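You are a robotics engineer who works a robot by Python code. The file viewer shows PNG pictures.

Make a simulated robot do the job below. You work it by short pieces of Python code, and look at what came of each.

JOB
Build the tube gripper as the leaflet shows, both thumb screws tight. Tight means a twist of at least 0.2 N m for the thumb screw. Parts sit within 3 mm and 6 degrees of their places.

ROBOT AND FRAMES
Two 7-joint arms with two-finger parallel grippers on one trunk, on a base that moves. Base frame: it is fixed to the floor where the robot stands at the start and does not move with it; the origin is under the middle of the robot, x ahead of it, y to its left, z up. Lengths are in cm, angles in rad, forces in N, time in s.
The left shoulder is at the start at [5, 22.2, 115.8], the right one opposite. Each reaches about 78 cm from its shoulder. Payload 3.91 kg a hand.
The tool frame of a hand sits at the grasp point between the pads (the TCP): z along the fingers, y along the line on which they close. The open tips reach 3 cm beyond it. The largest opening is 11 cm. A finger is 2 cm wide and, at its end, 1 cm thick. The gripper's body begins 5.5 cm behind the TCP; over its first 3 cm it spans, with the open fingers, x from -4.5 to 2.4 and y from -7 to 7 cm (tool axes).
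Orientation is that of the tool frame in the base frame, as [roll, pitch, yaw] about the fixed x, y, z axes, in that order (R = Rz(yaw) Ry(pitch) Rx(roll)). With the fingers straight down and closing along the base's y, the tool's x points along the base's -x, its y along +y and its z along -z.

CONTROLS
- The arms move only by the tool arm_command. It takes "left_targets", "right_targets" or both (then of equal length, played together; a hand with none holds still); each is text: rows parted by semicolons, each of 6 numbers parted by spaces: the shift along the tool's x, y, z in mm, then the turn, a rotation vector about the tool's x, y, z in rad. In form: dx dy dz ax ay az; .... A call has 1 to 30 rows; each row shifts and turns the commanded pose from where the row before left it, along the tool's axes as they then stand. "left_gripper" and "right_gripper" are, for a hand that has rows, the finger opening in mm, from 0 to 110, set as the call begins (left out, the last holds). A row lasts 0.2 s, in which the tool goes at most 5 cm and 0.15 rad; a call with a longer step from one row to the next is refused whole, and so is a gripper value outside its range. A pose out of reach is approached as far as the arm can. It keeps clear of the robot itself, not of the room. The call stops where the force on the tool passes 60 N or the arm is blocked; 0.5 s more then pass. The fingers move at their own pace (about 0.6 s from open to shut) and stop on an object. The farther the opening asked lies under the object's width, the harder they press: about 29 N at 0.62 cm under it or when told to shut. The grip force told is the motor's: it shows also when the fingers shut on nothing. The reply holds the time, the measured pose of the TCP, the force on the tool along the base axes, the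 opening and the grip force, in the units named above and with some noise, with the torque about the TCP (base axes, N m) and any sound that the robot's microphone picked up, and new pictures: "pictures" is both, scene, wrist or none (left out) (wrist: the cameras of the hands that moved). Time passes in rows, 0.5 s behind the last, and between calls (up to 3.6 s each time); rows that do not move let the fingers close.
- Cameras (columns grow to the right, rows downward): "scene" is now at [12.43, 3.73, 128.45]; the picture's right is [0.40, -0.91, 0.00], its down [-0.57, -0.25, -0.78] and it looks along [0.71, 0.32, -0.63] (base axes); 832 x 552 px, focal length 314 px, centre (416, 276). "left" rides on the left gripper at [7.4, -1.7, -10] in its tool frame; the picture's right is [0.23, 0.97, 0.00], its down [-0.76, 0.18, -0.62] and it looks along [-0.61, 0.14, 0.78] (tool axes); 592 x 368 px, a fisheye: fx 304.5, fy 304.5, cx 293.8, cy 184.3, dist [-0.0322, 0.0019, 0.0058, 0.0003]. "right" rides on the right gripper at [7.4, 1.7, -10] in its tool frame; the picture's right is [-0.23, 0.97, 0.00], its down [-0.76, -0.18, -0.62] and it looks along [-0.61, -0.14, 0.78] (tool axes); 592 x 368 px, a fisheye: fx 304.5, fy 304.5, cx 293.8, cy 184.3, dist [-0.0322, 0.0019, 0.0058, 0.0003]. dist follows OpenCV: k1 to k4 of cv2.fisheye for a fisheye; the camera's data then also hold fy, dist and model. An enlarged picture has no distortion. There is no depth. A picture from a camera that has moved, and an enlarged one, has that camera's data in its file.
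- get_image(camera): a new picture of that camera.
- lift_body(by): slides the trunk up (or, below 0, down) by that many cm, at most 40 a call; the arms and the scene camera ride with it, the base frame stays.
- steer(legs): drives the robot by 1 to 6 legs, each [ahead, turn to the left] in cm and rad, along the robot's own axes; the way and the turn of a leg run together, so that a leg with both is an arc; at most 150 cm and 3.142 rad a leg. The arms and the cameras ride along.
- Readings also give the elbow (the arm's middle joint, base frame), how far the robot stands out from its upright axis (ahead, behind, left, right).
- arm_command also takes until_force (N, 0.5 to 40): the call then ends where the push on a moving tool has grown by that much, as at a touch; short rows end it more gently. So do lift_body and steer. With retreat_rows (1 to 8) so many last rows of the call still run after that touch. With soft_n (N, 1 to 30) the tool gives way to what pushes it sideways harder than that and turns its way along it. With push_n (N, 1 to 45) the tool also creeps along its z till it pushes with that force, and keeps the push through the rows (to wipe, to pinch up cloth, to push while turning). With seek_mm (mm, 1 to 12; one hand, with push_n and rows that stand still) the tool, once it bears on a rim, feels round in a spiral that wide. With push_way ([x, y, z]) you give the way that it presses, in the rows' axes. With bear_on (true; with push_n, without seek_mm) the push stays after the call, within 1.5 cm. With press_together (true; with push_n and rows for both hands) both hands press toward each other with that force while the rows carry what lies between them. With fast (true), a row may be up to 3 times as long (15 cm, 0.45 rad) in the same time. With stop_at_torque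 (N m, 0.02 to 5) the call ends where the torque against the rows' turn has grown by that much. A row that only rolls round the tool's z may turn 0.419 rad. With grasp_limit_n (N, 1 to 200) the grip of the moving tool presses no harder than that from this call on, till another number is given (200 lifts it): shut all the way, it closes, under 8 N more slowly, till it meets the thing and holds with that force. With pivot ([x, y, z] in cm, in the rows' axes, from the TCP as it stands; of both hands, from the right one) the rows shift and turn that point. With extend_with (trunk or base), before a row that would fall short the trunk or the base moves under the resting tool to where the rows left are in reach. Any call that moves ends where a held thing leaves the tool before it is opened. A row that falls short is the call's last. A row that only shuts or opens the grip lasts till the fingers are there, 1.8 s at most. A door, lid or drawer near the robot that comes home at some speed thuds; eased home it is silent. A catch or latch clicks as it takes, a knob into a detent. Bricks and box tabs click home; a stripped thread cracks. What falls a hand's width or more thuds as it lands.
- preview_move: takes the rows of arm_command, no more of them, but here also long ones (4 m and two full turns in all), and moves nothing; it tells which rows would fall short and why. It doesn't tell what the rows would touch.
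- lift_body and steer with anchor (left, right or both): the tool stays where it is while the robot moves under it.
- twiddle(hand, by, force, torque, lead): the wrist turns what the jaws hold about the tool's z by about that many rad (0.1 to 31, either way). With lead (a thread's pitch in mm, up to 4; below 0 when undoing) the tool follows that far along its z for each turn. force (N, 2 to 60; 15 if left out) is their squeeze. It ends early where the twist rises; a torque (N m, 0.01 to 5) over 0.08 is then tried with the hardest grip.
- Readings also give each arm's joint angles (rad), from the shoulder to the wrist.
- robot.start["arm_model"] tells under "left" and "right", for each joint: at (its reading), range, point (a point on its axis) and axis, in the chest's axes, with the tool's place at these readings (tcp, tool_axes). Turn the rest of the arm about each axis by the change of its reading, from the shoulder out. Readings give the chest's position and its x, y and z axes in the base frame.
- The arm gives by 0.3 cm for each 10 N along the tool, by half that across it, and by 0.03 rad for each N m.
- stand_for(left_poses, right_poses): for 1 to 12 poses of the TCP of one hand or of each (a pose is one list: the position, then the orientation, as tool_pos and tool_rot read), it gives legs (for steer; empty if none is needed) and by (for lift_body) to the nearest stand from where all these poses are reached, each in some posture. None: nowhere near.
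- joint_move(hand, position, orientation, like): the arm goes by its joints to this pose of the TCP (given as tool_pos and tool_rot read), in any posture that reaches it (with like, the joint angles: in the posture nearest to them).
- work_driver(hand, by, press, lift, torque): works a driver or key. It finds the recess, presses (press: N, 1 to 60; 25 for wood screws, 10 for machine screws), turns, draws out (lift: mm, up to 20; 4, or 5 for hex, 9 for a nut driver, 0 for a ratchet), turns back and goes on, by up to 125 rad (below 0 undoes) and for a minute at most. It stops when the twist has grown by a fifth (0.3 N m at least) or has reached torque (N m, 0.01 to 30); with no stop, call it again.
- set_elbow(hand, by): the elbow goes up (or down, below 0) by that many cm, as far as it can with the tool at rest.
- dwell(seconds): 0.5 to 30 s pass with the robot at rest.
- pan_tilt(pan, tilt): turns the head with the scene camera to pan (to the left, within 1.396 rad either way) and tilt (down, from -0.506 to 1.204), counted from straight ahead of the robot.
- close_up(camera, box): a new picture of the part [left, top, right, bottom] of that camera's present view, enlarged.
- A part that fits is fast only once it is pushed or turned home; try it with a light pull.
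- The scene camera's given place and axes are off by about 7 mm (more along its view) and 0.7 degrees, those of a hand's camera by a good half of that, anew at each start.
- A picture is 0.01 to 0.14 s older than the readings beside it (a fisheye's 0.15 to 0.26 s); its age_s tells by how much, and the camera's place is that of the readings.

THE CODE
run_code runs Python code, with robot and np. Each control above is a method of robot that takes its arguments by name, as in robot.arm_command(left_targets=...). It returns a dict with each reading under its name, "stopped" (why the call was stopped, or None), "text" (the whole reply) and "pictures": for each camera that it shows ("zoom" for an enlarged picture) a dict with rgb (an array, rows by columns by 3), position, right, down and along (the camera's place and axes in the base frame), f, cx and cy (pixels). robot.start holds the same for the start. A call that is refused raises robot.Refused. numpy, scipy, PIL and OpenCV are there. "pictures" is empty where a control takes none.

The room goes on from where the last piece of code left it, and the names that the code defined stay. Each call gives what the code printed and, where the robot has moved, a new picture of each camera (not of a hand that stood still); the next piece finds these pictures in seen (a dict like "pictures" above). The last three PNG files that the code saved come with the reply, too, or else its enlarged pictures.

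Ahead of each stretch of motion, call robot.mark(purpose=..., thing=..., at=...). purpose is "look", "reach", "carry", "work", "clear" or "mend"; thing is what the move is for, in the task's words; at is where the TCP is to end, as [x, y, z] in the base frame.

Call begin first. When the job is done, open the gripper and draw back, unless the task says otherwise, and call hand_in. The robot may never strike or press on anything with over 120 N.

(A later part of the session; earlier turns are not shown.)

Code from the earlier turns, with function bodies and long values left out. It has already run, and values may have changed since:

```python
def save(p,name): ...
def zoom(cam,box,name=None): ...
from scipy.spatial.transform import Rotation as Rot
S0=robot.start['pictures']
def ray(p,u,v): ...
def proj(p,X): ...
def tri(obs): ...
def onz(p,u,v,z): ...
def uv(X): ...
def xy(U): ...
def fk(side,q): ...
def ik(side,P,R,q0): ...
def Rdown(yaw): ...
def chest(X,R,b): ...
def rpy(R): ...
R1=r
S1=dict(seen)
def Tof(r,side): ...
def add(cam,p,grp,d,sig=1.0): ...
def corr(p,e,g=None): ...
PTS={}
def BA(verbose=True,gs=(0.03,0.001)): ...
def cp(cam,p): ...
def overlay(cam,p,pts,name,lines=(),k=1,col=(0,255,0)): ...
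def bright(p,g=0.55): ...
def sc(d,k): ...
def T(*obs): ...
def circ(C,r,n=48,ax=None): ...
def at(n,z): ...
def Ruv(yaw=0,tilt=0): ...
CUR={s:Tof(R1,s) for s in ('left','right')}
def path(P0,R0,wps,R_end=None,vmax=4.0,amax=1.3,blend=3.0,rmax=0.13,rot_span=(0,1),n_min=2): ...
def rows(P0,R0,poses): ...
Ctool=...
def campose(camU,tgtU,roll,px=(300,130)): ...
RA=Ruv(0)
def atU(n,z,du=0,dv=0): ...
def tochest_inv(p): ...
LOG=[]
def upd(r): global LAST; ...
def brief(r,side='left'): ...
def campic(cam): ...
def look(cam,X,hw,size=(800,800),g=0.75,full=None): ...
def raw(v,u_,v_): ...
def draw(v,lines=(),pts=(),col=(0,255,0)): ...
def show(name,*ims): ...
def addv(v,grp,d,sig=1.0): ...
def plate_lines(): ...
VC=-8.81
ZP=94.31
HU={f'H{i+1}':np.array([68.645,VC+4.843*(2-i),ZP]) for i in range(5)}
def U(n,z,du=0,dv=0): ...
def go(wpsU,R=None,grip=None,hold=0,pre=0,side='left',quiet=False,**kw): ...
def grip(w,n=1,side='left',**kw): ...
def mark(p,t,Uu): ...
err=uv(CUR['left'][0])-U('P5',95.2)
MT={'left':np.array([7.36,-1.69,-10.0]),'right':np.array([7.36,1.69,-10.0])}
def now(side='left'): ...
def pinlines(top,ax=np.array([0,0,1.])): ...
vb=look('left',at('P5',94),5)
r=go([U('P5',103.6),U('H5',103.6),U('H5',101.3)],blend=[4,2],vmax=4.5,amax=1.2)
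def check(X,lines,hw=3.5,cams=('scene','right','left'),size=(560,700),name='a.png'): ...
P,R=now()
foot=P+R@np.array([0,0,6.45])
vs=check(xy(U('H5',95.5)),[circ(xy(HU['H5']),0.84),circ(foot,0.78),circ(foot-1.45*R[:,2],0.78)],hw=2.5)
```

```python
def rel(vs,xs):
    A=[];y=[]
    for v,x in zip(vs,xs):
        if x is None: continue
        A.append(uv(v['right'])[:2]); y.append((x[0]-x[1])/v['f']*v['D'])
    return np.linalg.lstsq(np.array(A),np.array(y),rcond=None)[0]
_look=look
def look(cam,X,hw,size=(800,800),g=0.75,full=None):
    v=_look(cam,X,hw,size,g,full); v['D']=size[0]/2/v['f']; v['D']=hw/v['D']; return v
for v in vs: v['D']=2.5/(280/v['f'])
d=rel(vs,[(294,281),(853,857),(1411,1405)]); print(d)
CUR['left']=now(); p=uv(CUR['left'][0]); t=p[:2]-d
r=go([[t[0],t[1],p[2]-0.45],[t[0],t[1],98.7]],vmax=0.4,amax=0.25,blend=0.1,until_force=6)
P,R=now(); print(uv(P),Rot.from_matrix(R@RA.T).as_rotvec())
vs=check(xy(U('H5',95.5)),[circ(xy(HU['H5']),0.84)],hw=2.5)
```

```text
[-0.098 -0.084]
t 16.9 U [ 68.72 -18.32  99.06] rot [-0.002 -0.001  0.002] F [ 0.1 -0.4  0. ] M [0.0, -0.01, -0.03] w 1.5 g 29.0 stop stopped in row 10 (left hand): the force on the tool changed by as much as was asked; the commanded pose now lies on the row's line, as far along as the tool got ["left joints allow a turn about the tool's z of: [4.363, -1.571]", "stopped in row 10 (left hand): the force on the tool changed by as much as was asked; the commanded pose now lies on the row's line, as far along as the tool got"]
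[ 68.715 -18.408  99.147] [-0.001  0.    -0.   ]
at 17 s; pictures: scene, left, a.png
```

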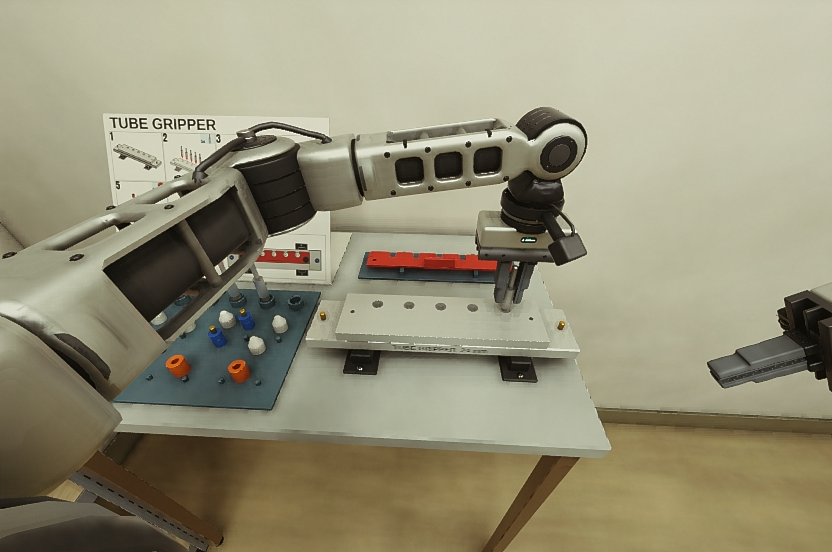

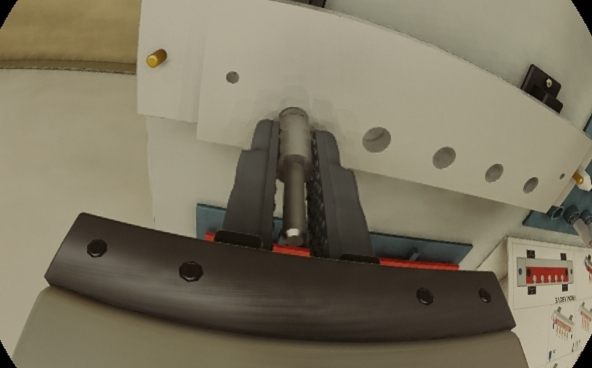

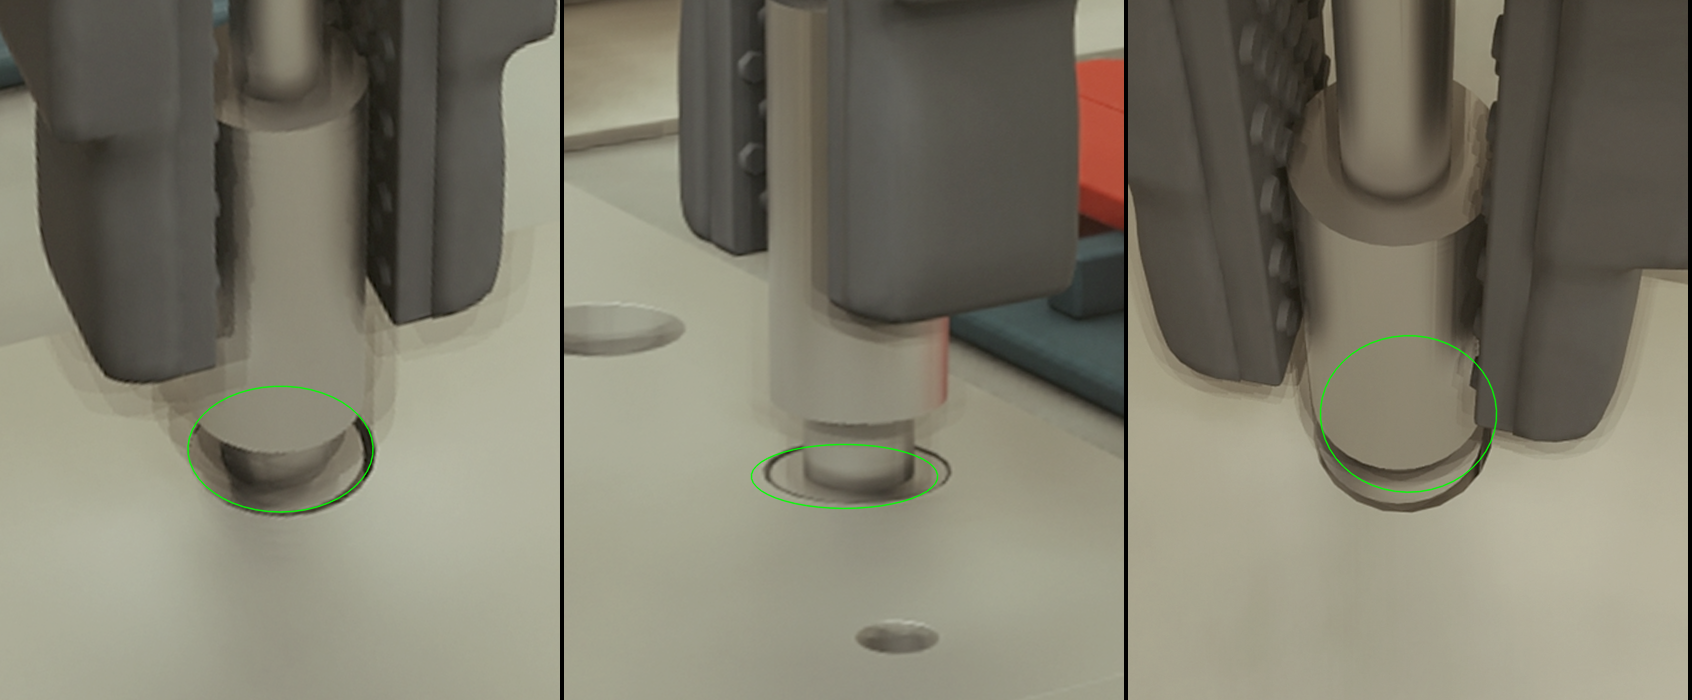

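```python
def go(wpsU,R=None,grip=None,hold=0,pre=0,side='left',quiet=False,**kw):
    pk={k:kw.pop(k) for k in list(kw) if k in ('vmax','amax','blend','rmax','rot_span','n_min')}
    P0,R0=CUR[side]=now(side); R=RA if R is None else R
    ps=[(P0,R0)]*pre+path(P0,R0,[xy(w) for w in wpsU],R,**pk); ps+= [ps[-1]]*hold
    return run(P0,R0,ps,grip,side,quiet,**kw)
def run(P0,R0,ps,grip=None,side='left',quiet=False,**kw):
    a={side+'_targets':rows(P0,R0,ps)}
    pv=robot.preview_move(**a)['text']
    if 'every row is in reach' not in pv: raise RuntimeError(pv)
    if grip is not None: a[side+'_gripper']=grip
    r=upd(robot.arm_command(**a,**kw)); LOG.append(r['text'])
    if not quiet: brief(r,side)
    return r
def here(side='left'):
    P,R=now(side); return uv(P)
def st():
    P,R=now(); print('now',uv(P),Rot.from_matrix(R@RA.T).as_rotvec(),'q',LAST['left_joint angles']); return P,R
SEAT={'H5':here()}
p=here()
mark('clear','first pin',[p[0],p[1],106.6])
r=grip(32)
mark('reach','second pin',U('P4',95.15))
r=go([[p[0],p[1],107.5],U('P4',105),U('P4',95.15)],blend=[2.5,5],vmax=4.6,amax=1.2)
P,R=st()
vb=look('left',at('P4',94),5)
show('a.png',draw(vb,pinlines(PTS['P4'])))
```

```text
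t 17.4 U [ 68.72 -18.32  99.05] rot [-0.002 -0.001  0.002] F [ 0.4 -0.9  0.2] M [-0.02, -0.02, -0.01] w 3.19 g 0.0 stop None ["left joints allow a turn about the tool's z of: [4.363, -1.571]"]
t 21.0 U [73.07 21.6  94.87] rot [-0.    -0.001  0.002] F [-0.  -0.2 -0.6] M [0.02, 0.04, -0.02] w 3.19 g 0.0 stop None ["left joints allow a turn about the tool's z of: [3.665, -2.269]"]
now [73.125 21.64  94.808] [ 0.001  0.002 -0.   ] q [1.405, 1.438, -1.436, 1.785, 1.543, -1.546, 0.709]
at 21 s; pictures: scene, left, a.png
```

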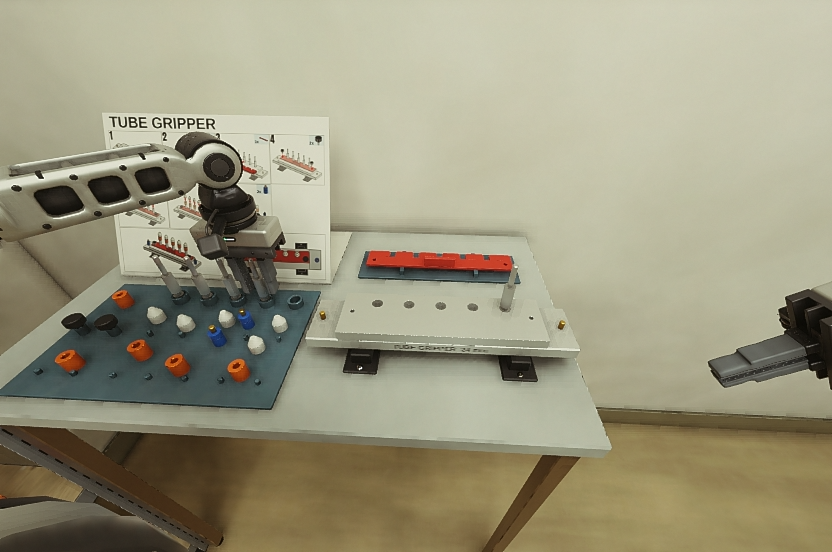

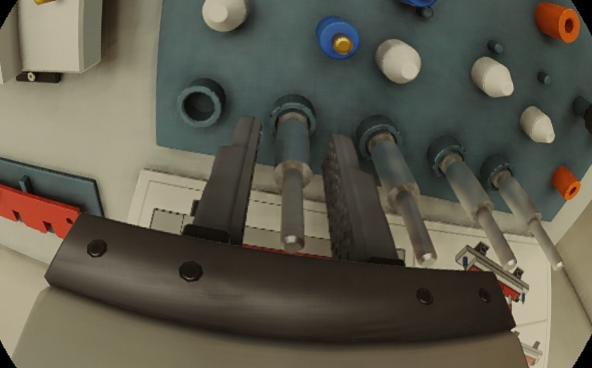

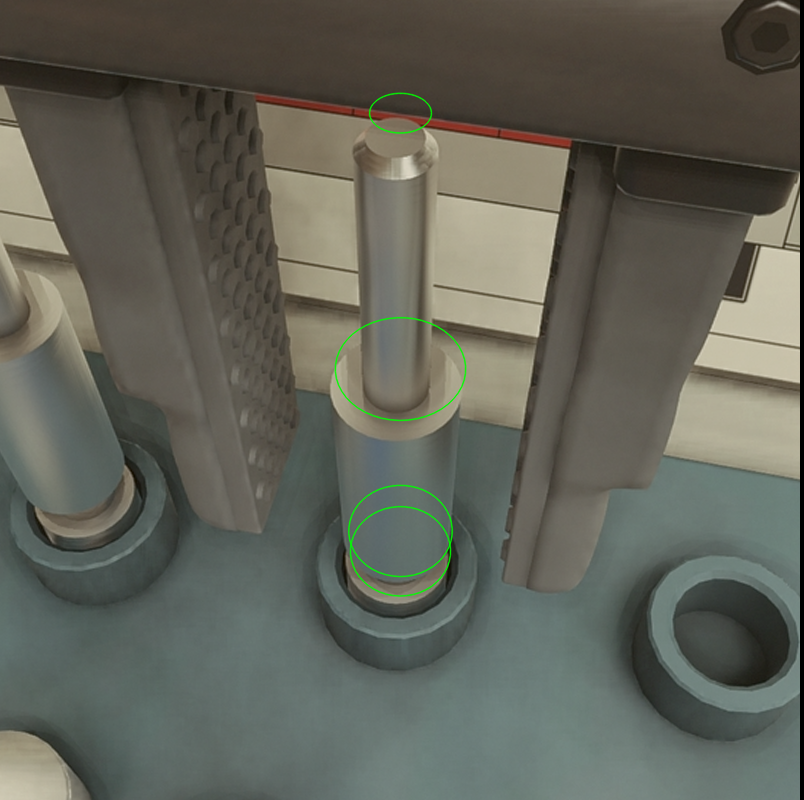

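```python
P,R=st()
vb=look('left',at('P3',93),9,(1000,800))
show('b.png',draw(vb,pinlines(PTS['P4'])+pinlines(PTS['P3'])+pinlines(PTS['P2']),[PTS[n] for n in ('W1','W2','W3','W4','W5','B1','B2')]))
print(vb['src']['age_s'])
```

```text
now [73.125 21.64  94.808] [ 0.001  0.002 -0.   ] q [1.405, 1.438, -1.436, 1.785, 1.543, -1.546, 0.709]
0.18
at 21 s; pictures: b.png
```

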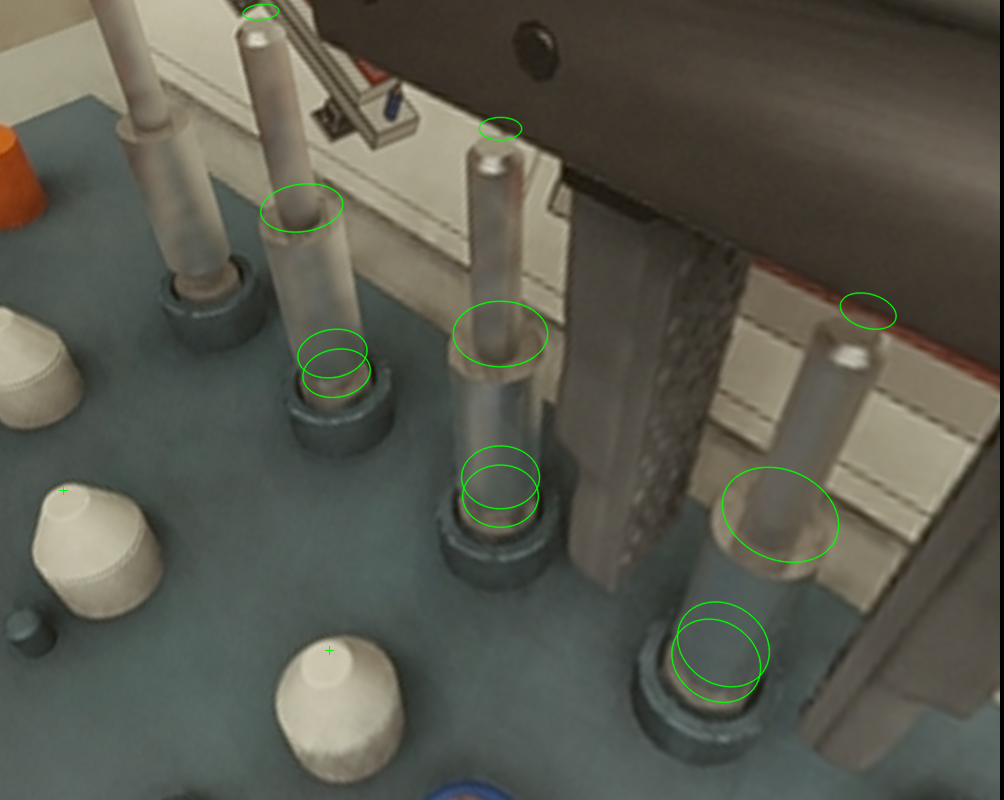

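```python
r=grip(0); p=here()
vb=look('left',at('P4',94),5); show('b.png',draw(vb,pinlines(PTS['P4'])))
off=uv(PTS['P4'])[:2]-p[:2]; zs=99.147+(p[2]-95.095); print(p,off,zs)
tg=np.array([68.715-(off[0]+0.05),-18.43+4.843])
mark('carry','second pin into the base plate',[*tg,zs])
r=go([[p[0],p[1],103.3],[*tg,103.3],[*tg,zs+2.1]],blend=[4,2],vmax=4.5,amax=1.2,hold=1)
P,R=st()
vs=check(xy(U('H4',95.5)),[circ(xy(HU['H4']),0.84)],hw=2.5)
```

```text
t 21.6 U [73.07 21.65 94.9 ] rot [-0.001 -0.     0.002] F [-0.4  0.4 -0.9] M [-0.02, 0.0, 0.02] w 1.53 g 28.9 stop None ["left joints allow a turn about the tool's z of: [3.665, -2.269]"]
[73.214 21.626 94.975] [-0.014 -0.058] 99.02687605385036
t 24.9 U [ 68.61 -13.66 101.26] rot [-0.002 -0.001  0.003] F [-0.5  0.6 -1.1] M [0.03, -0.01, -0.01] w 1.53 g 29.3 stop None ["left joints allow a turn about the tool's z of: [4.363, -1.396]"]
now [ 68.767 -13.799 101.34 ] [-0.002 -0.001  0.   ] q [1.585, 0.464, -1.438, 1.573, 1.583, -1.707, 1.473]
at 25 s; pictures: scene, left, b.png, a.png
```

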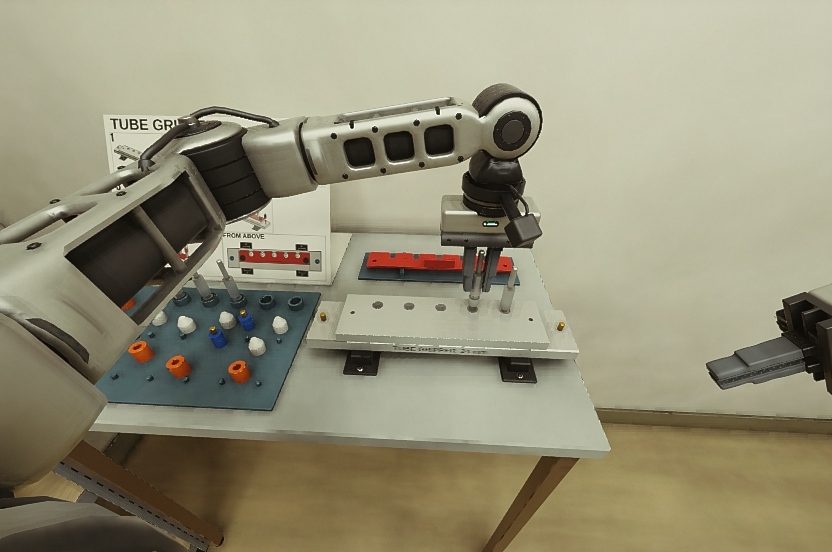

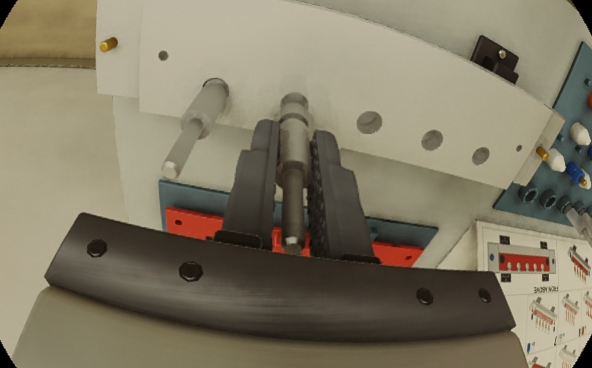

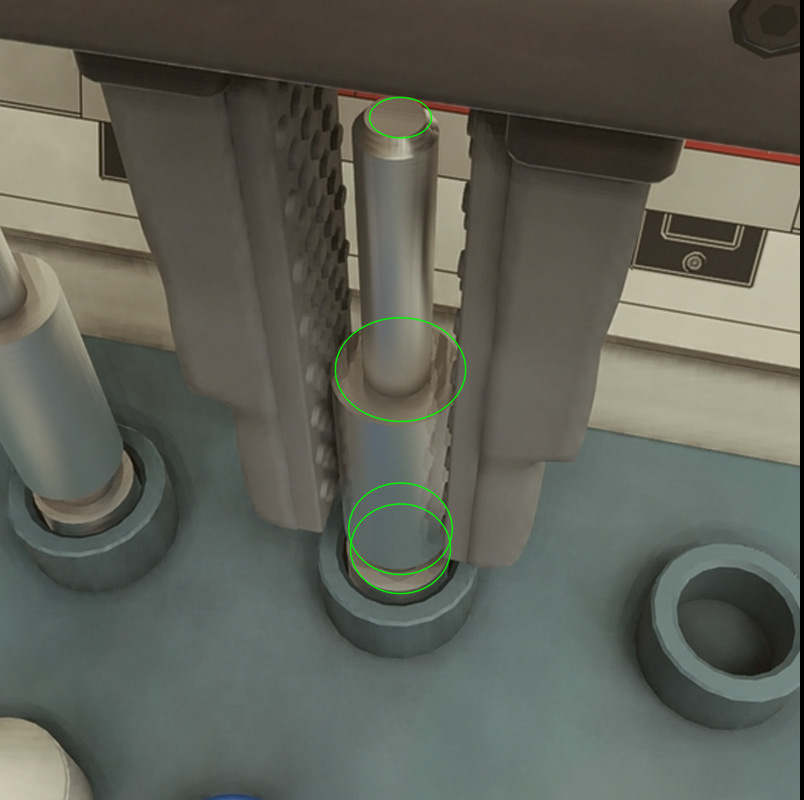

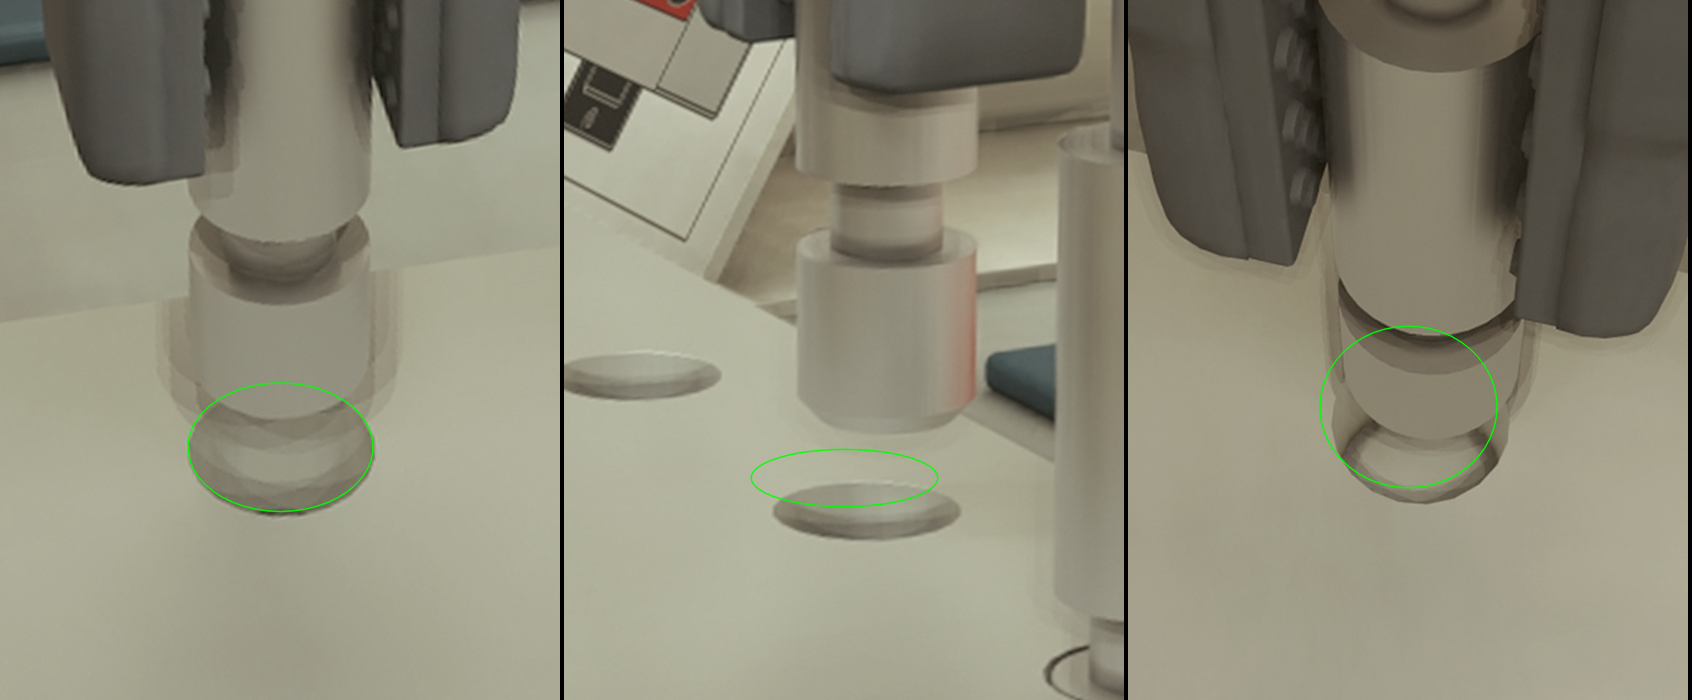

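```python
print(rel(vs,[(281,281),(887,866),(1432,1421)]))
print(uv(now('right')[0]),LAST['right_tool_pos'],LAST['right_tool_rot'],LAST['right_joint angles'],LAST['chest position'])
r=upd(robot.dwell(seconds=0.5)); brief(r); st()
print(uv(now('right')[0]),LAST['right_tool_pos'],LAST['right_tool_rot'],LAST['right_joint angles'],LAST['chest position'])
vs=check(xy(U('H4',95.5)),[circ(xy(HU['H4']),0.84)],hw=2.5)
```

```text
[ 0.192 -0.045]
[ 56.581 -41.869  98.631] [61.58, -34.03, 98.67] [2.22, -0.127, -3.062] [1.189, 0.89, -1.143, 1.318, -0.902, 1.634, -2.958] [22.08, -2.49, 115.65]
t 25.4 U [ 68.74 -13.52 101.29] rot [-0.002 -0.001  0.003] F [ 1.6  0.4 -0.6] M [-0.02, 0.02, 0.0] w 1.53 g 29.0 stop None []
now [ 68.77  -13.644 101.449] [-0.002  0.001  0.001] q [1.585, 0.464, -1.436, 1.573, 1.583, -1.709, 1.473]
[ 56.614 -41.821  98.712] [61.53, -33.91, 98.79] [2.22, -0.127, -3.062] [1.189, 0.89, -1.143, 1.318, -0.902, 1.634, -2.957] [22.07, -2.49, 115.64]
at 25 s; pictures: scene, a.png
```

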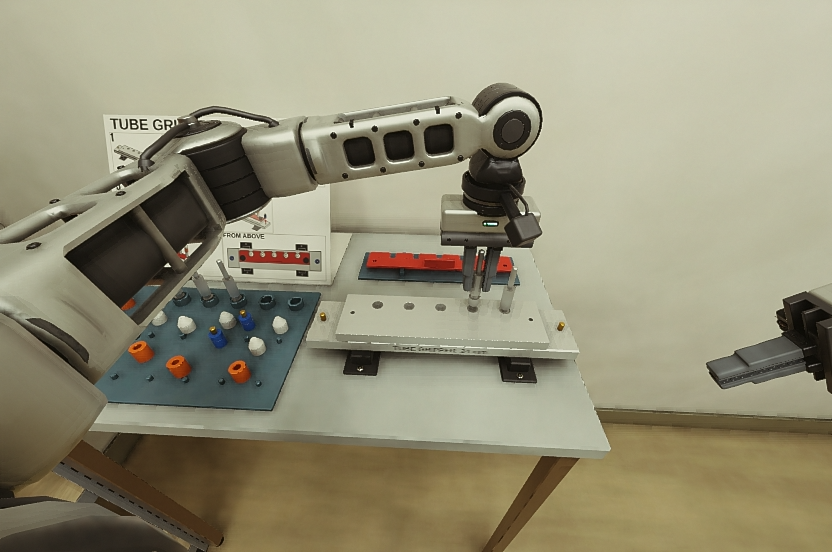

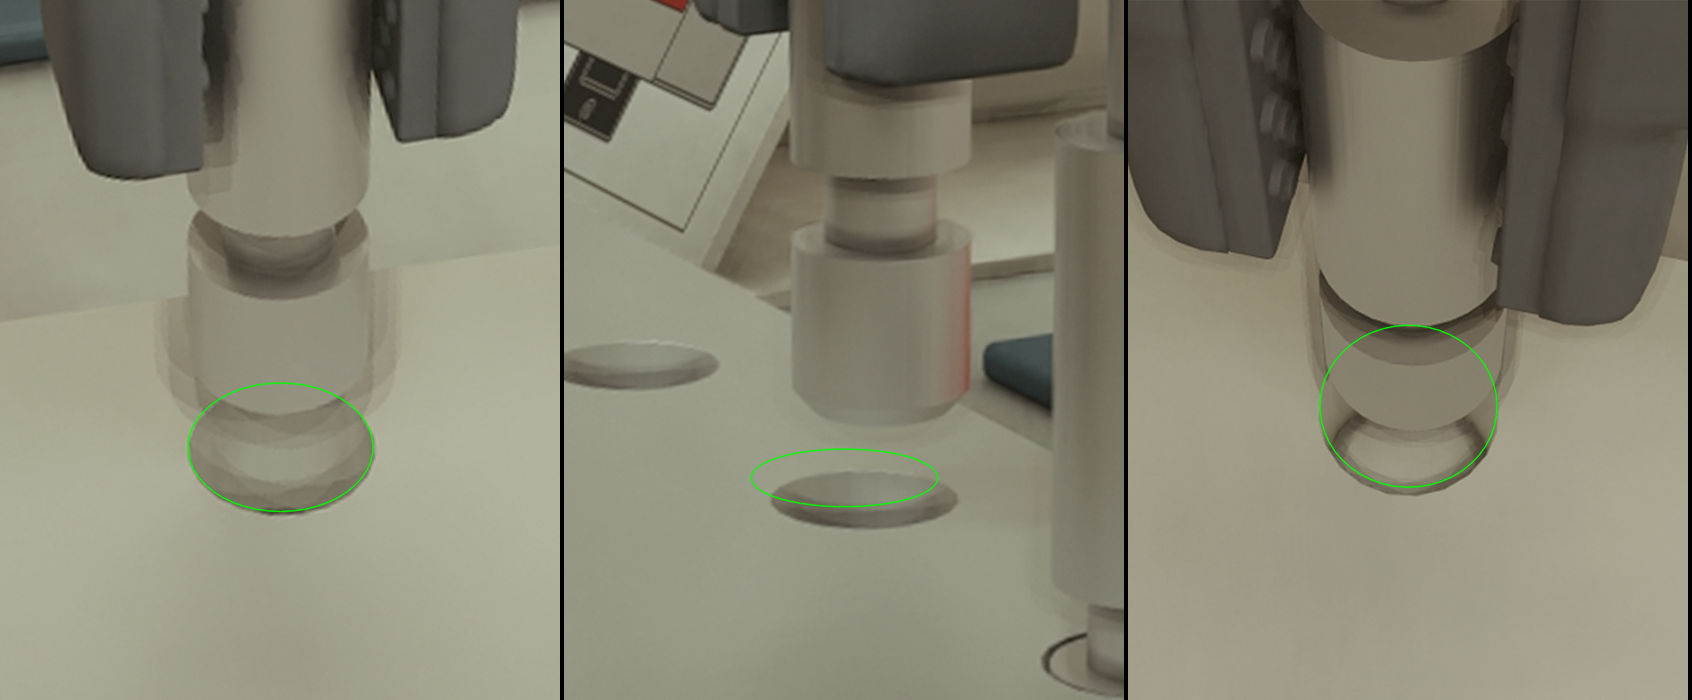

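```python
CMD=[xy([68.72,-13.655,101.33]),Rot.from_rotvec([-0.0015,0,0.0015]).as_matrix()@RA]
RES=[]
def meas():
    P1,R1_=Tof(LAST,'left'); P2,R2=now(); return (P1+P2)/2,R1_@Rot.from_rotvec(Rot.from_matrix(R1_.T@R2).as_rotvec()/2).as_matrix()
def go(wpsU,R=None,grip=None,hold=0,pre=0,quiet=False,**kw):
    pk={k:kw.pop(k) for k in list(kw) if k in ('vmax','amax','blend','rmax','rot_span','n_min')}
    P0,R0=CMD; R=RA if R is None else R
    ps=[(P0,R0)]*pre+path(P0,R0,[xy(w) for w in wpsU],R,**pk); ps+= [ps[-1]]*hold
    return play(ps,grip,quiet,**kw)
def play(ps,grip=None,quiet=False,**kw):
    P0,R0=CMD
    r=run(P0,R0,ps,grip,'left',True,**kw); Pm,Rm=meas()
    if r['stopped']:
        pts=[P0]+[p for p,_ in ps]; Rs=[R0]+[q for _,q in ps]; best=None
        for i in range(len(ps)):
            a,c=pts[i],pts[i+1]; t=np.clip((Pm-a)@(c-a)/max((c-a)@(c-a),1e-9),0,1); X=a+t*(c-a); e=np.linalg.norm(X-Pm)
            if best is None or e<best[0]: best=(e,X,Rs[i+1])
        CMD[:]=best[1],best[2]
    else: CMD[:]=ps[-1]
    if 'push_n' in kw: CMD[0]=CMD[0]+CMD[1][:,2]*((Pm-CMD[0])@CMD[1][:,2])
    res=uv(Pm-CMD[0]); rr=Rot.from_matrix(Rm@CMD[1].T).as_rotvec(); RES.append((uv(CMD[0]),res,rr))
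    if not quiet:
        ex=[l for l in r['text'].split('\n') if not l.startswith(('time_s','left_','right_','trunk','robot x','stands out','chest','head pan','left joints allow'))]
        print('t',r['time_s'],'cmd',uv(CMD[0]).round(2),'res',res.round(2),rr.round(3),'F',uv(r['left_contact_force']).round(1),'M',r['left_wrist_torque'],'w',r['left_grip_width'],'g',r['left_gripper_force'],[e[:110] for e in ex])
    return r
def grip(w,n=1,**kw): return play([tuple(CMD)]*n,w,**kw)
def here(): return uv(CMD[0])
d=rel(vs,[(279,281),(881,864),(1412,1407)]); print(d)
p=here(); t=p[:2]-d
r=go([[*t,p[2]-0.45],[*t,98.6]],vmax=0.4,amax=0.25,blend=0.1,until_force=6)
vs=check(xy(U('H4',95.5)),[circ(xy(HU['H4']),0.84)],hw=2.5)
```

```text
[ 0.164 -0.012]
t 27.8 cmd [ 68.56 -13.64  98.98] res [ 0.14 -0.05  0.  ] [-0.002 -0.     0.002] F [0.1 0.9 0.8] M [0.03, 0.04, -0.01] w 1.53 g 28.9 ['stopped in row 9 (left hand): the force on the tool changed by as much as was asked; the commanded pose now li']
at 28 s; pictures: scene, left, a.png
```

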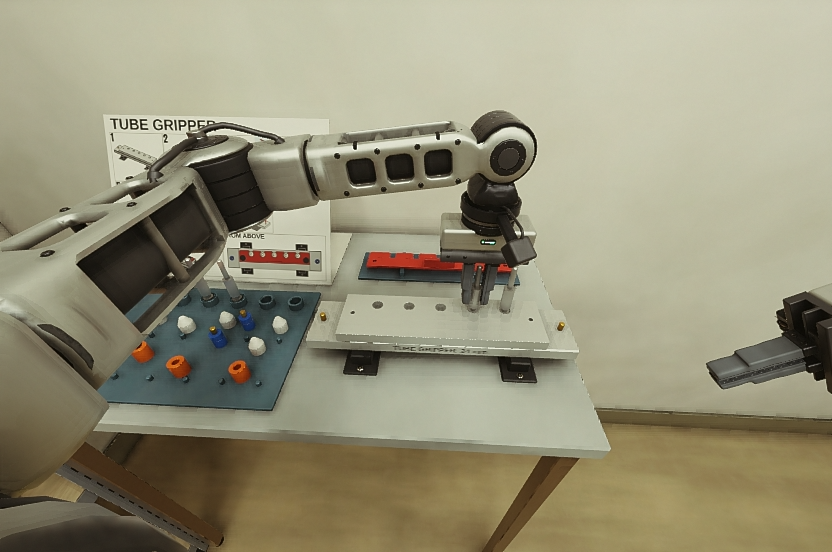

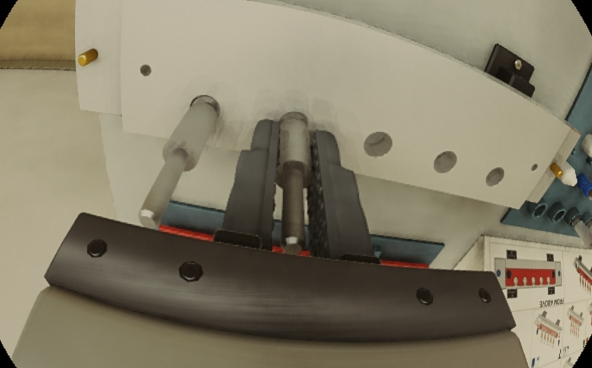

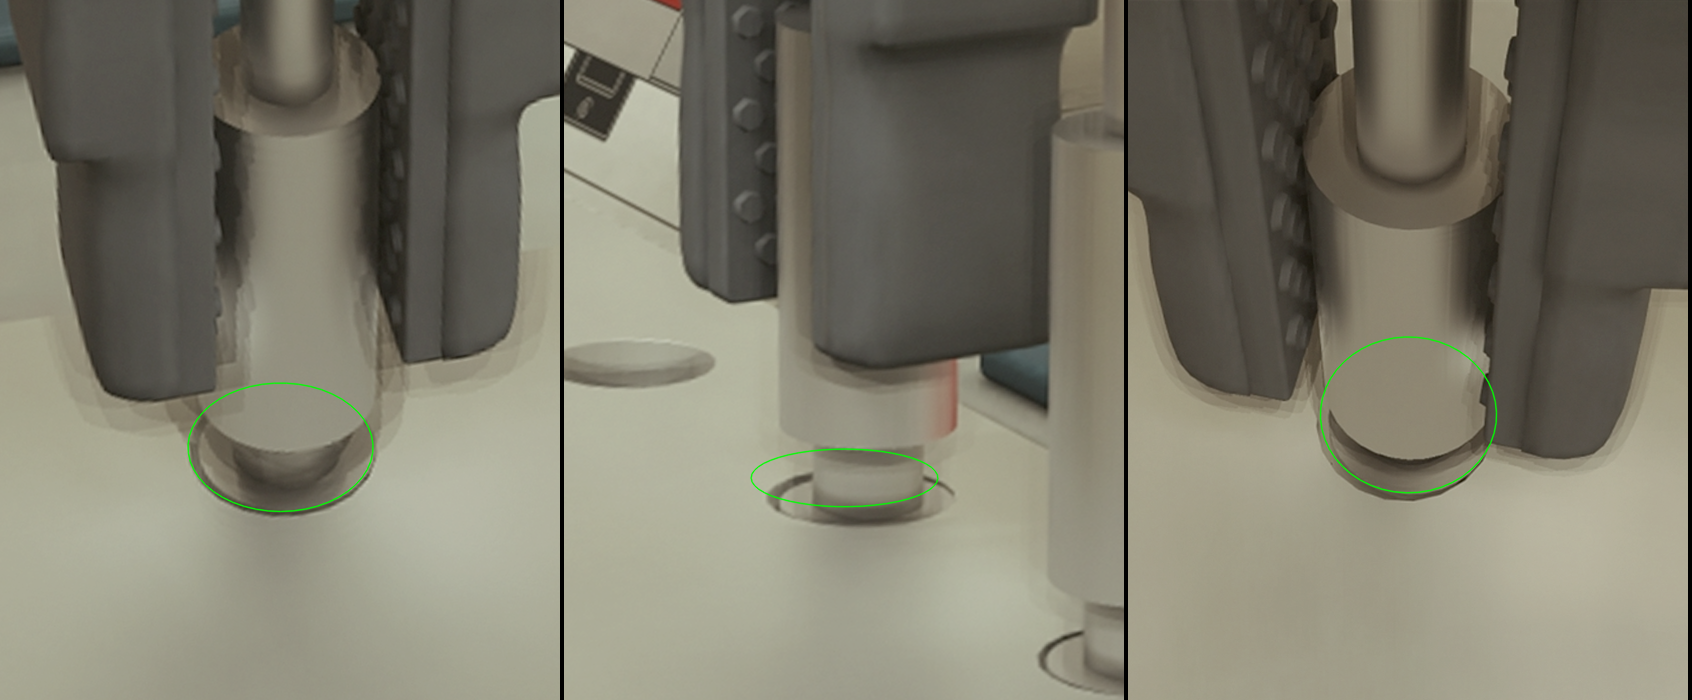

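```python
def pin_cycle(prev,name,src,dst):
    p=here()
    mark('clear',prev,[p[0],p[1],107.5]); grip(32)
    mark('reach',name,U(src,95.2))
    go([[p[0],p[1],107.5],U(src,105),U(src,95.2)],blend=[2.5,5],vmax=4.6,amax=1.2)
    if LAST['stopped'] or np.abs(RES[-1][1][:2]).max()>0.3: raise RuntimeError('check')
    grip(0)
    if not 1.4<LAST['left_grip_width']<1.65: raise RuntimeError('grip')
    vb=look('left',at(src,94),5); show('b.png',draw(vb,pinlines(PTS[src])))
    mark('carry',name+' into the base plate',U(dst,99.2))
    go([U(src,103.5),U(dst,103.5),U(dst,101.3)],blend=[4,2],vmax=4.5,amax=1.2,hold=1)
    return check(xy(U(dst,95.5)),[circ(xy(HU[dst]),0.84)],hw=2.5)
vs=pin_cycle('second pin','third pin','P3','H3')
```

```text
t 28.4 cmd [ 68.56 -13.64  98.98] res [ 0.04 -0.16  0.  ] [-0.001 -0.001  0.001] F [0.2 0.2 0. ] M [-0.04, 0.0, -0.02] w 3.21 g 0.1 []
t 32.2 cmd [73.21 26.8  95.2 ] res [-0.02  0.03  0.03] [-0.002 -0.001  0.001] F [-0.   0.4  0.1] M [-0.01, 0.03, -0.01] w 3.21 g 0.1 []
t 32.8 cmd [73.21 26.8  95.2 ] res [-0.05  0.02  0.07] [-0.001 -0.001  0.001] F [ 0.1 -0.9  0.1] M [-0.02, 0.02, -0.01] w 1.49 g 28.7 []
t 36.1 cmd [ 68.64  -8.81 101.3 ] res [ 0.19 -0.23  0.04] [-0.001 -0.001  0.001] F [ 0.6 -0.5 -1.1] M [0.02, -0.01, -0.03] w 1.49 g 28.9 []
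at 36 s; pictures: scene, left, b.png, a.png
```

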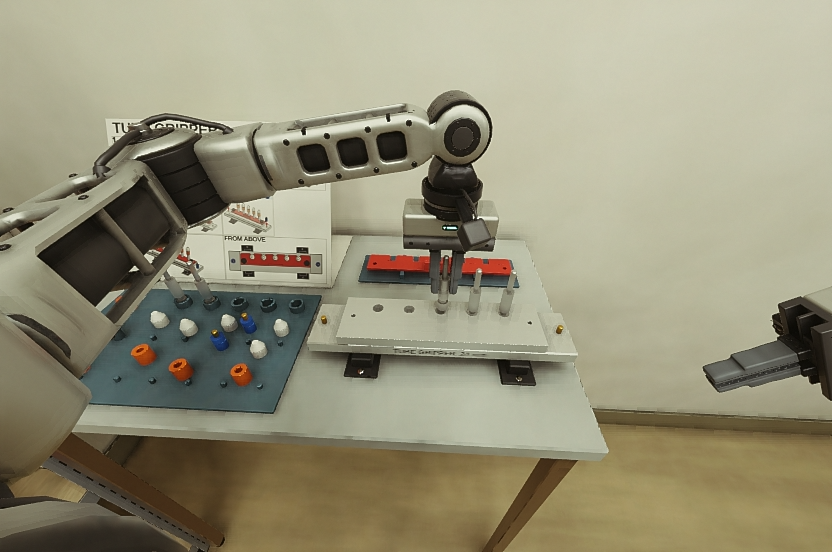

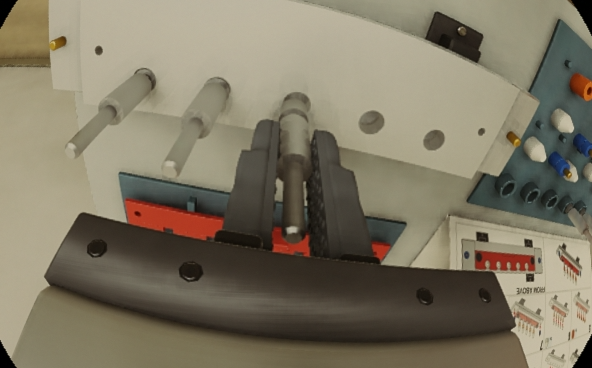

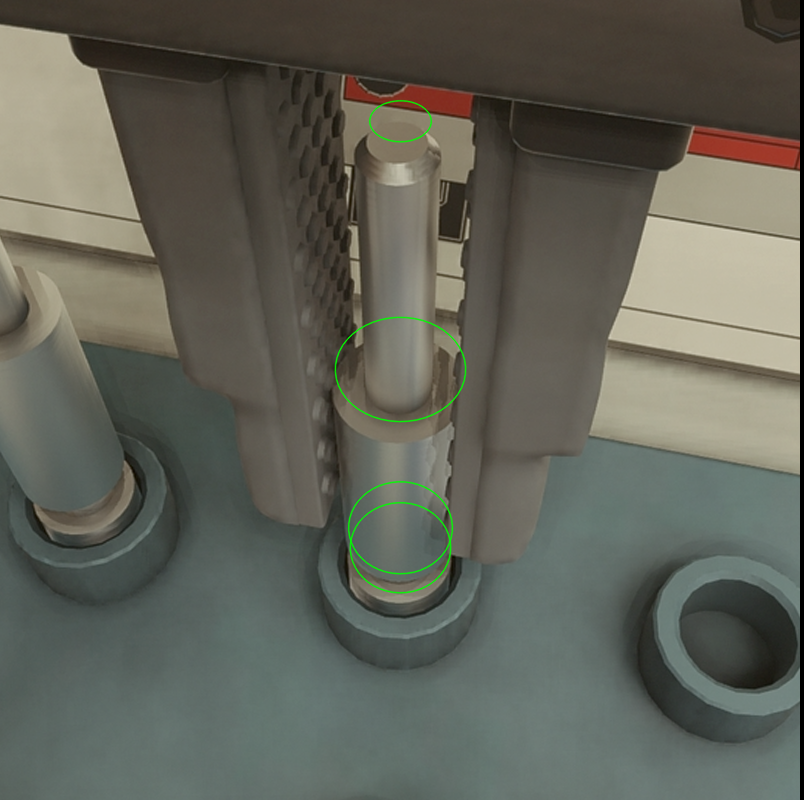

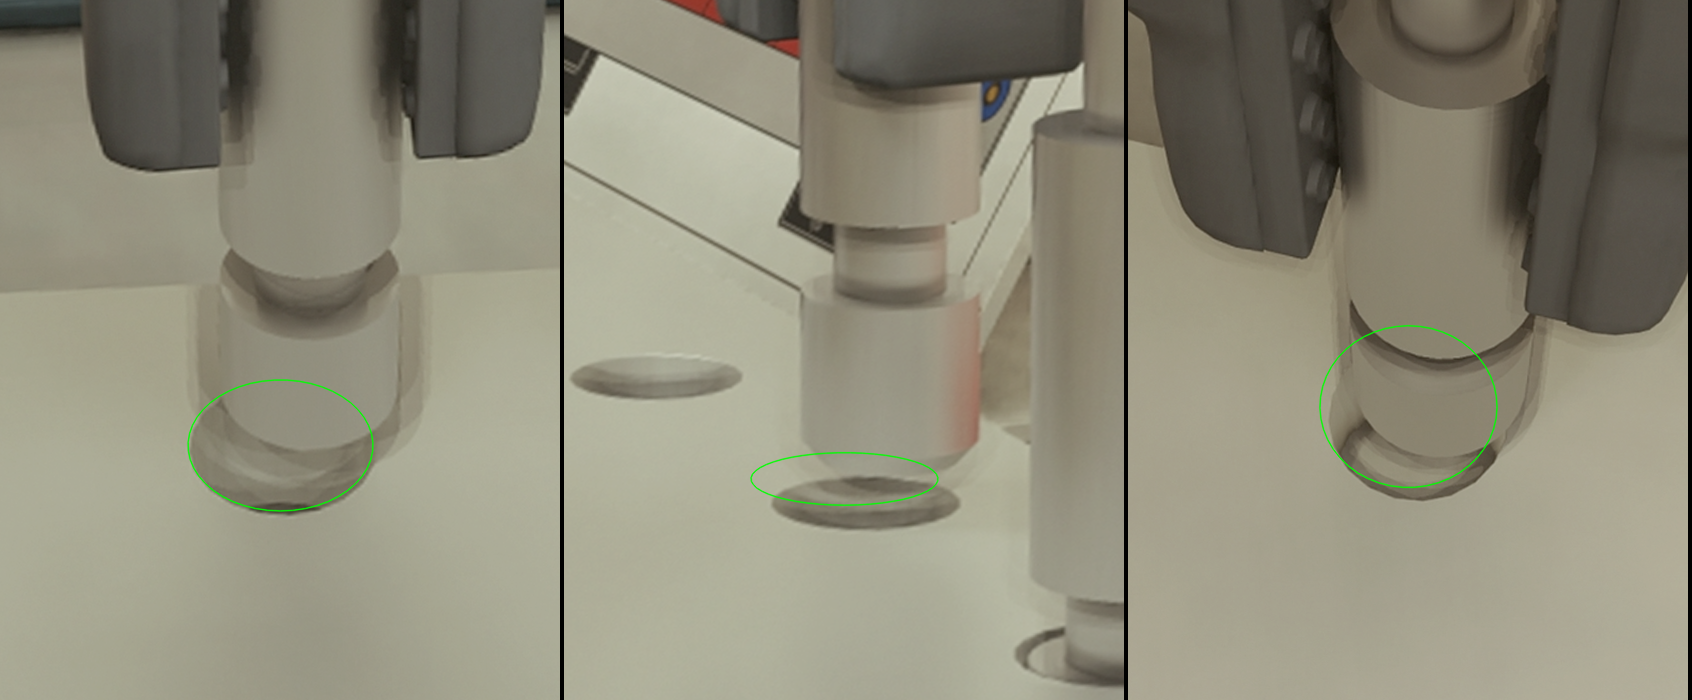

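```python
def pin_in(vs,xs,dst,first=0.15):
    d=rel(vs,xs); print(d)
    p=here(); t=p[:2]-d
    go([[*t,p[2]-first],[*t,98.7]],vmax=0.4,amax=0.2,blend=0.05,until_force=6)
    return check(xy(U(dst,95.5)),[circ(xy(HU[dst]),0.84)],hw=2.5)
vs=pin_in(vs,[(311,281),(890,865),(1443,1417)],'H3')
```

```text
[ 0.117 -0.246]
t 38.3 cmd [68.53 -8.56 99.22] res [-0.01 -0.06  0.  ] [-0.013 -0.009  0.001] F [-0.2 -2.   0.2] M [-0.14, -0.02, -0.03] w 1.49 g 28.8 ['stopped in row 9 (left hand): the force on the tool changed by as much as was asked; the commanded pose now li']
at 38 s; pictures: scene, left, a.png
```

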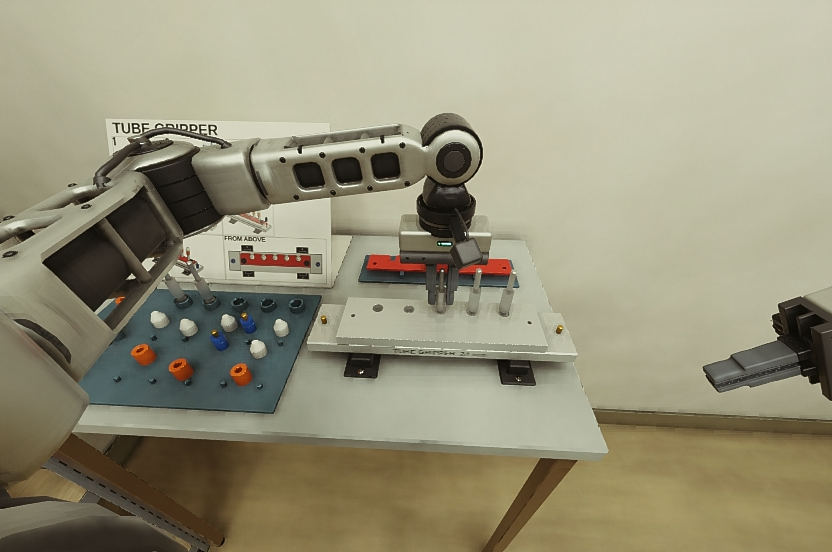

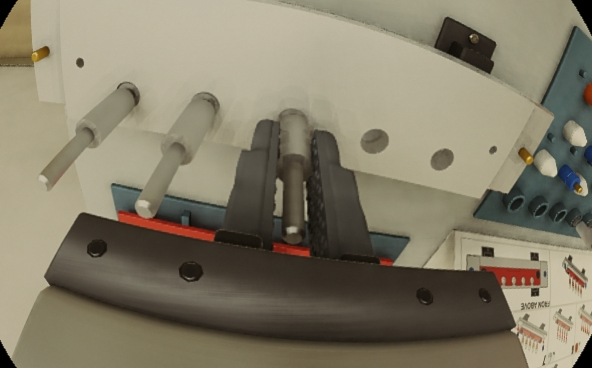

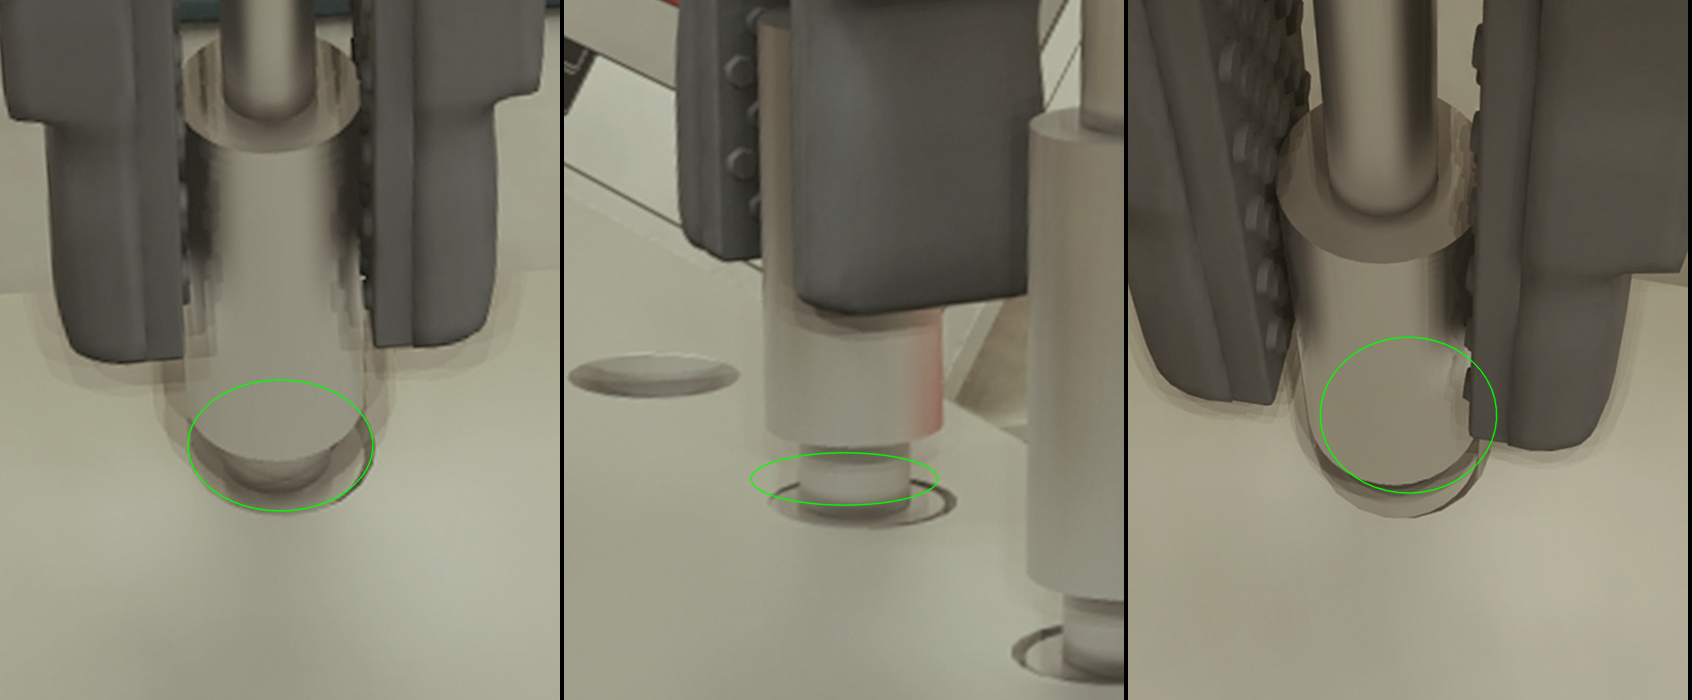

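```python
import re,ast
def parse(t):
    d={}
    for l in t.split('\n'):
        if ': ' in l:
            k_,v_=l.split(': ',1)
            try: d[k_]=ast.literal_eval(v_)
            except Exception: pass
    return d
def fkw(r,side='left'):
    p,R,_=fk(side,np.array(r[side+'_joint angles'])); C=np.array(r['chest axes']).T
    return np.array(r['chest position'])+C@p,C@R
for t in LOG:
    d=parse(t); P,R=fkw(d); P1,R1_=Tof(d,'left')
    print(d['time_s'],uv(P).round(2),uv(P1-P).round(2),Rot.from_matrix(R@RA.T).as_rotvec().round(4),Rot.from_matrix(R1_@R.T).as_rotvec().round(4),d['chest position'],d['chest axes'][0],d['chest axes'][2][:2])
```

```text
10.4 [73.27 16.45 95.09] [ 0.   -0.02 -0.05] [-0.003 -0.    -0.001] [0.001 0.003 0.001] [22.08, -2.49, 116.67] [0.974, -0.2264, 0.0] [0.0, 0.0]
14.3 [ 68.61 -18.53 101.51] [ 0.04 -0.06  0.02] [-0.001 -0.     0.001] [-0.001 -0.001  0.   ] [22.03, -2.55, 115.4] [0.974, -0.2265, 0.0] [0.0, 0.0]
16.9 [ 68.72 -18.41  98.99] [-0.    0.09  0.07] [-0.001  0.001  0.001] [-0.002 -0.003  0.   ] [22.03, -2.55, 115.4] [0.974, -0.2264, 0.0001] [-0.0001, 0.0]
21.0 [73.14 21.49 95.01] [-0.07  0.11 -0.14] [-0.    -0.001  0.001] [-0.    -0.001  0.001] [22.11, -2.62, 115.48] [0.974, -0.2264, 0.0] [0.0, 0.0]
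24.9 [ 68.69 -13.61 101.31] [-0.08 -0.05 -0.05] [-0.003 -0.001 -0.   ] [0.    0.    0.003] [22.08, -2.49, 115.65] [0.974, -0.2264, -0.0002] [0.0002, 0.0]
27.8 [ 68.58 -13.59  98.83] [ 0.13 -0.15  0.19] [ 0.001 -0.001  0.001] [-0.003 -0.001  0.001] [22.05, -2.49, 115.63] [0.974, -0.2265, 0.0001] [-0.0001, 0.0001]
28.4 [ 68.61 -13.71  98.84] [-0.08 -0.04  0.13] [ 0.    -0.     0.002] [-0.001 -0.001 -0.001] [22.06, -2.49, 115.64] [0.974, -0.2265, 0.0] [0.0, 0.0]
32.2 [73.29 26.92 95.22] [-0.11 -0.09 -0.04] [-0.    -0.001  0.002] [-0.002 -0.     0.   ] [22.16, -2.45, 115.45] [0.974, -0.2264, 0.0] [0.0, 0.0]
32.8 [73.22 26.89 95.26] [-0.04 -0.06  0.04] [ 0.001  0.001 -0.001] [-0.001 -0.002  0.002] [22.15, -2.45, 115.45] [0.974, -0.2264, 0.0001] [-0.0001, 0.0]
36.1 [ 68.9   -9.   101.43] [-0.07 -0.03 -0.12] [-0.001 -0.001  0.002] [ 0.001 -0.    -0.   ] [22.19, -2.49, 116.42] [0.974, -0.2265, -0.0001] [0.0001, -0.0001]
38.3 [68.59 -8.65 99.34] [-0.07  0.02 -0.09] [-0.013 -0.008 -0.001] [-0.001 -0.002  0.004] [22.18, -2.51, 116.42] [0.974, -0.2264, -0.0001] [0.0, -0.0003]
at 38 s; pictures: none, as the robot has not moved
```

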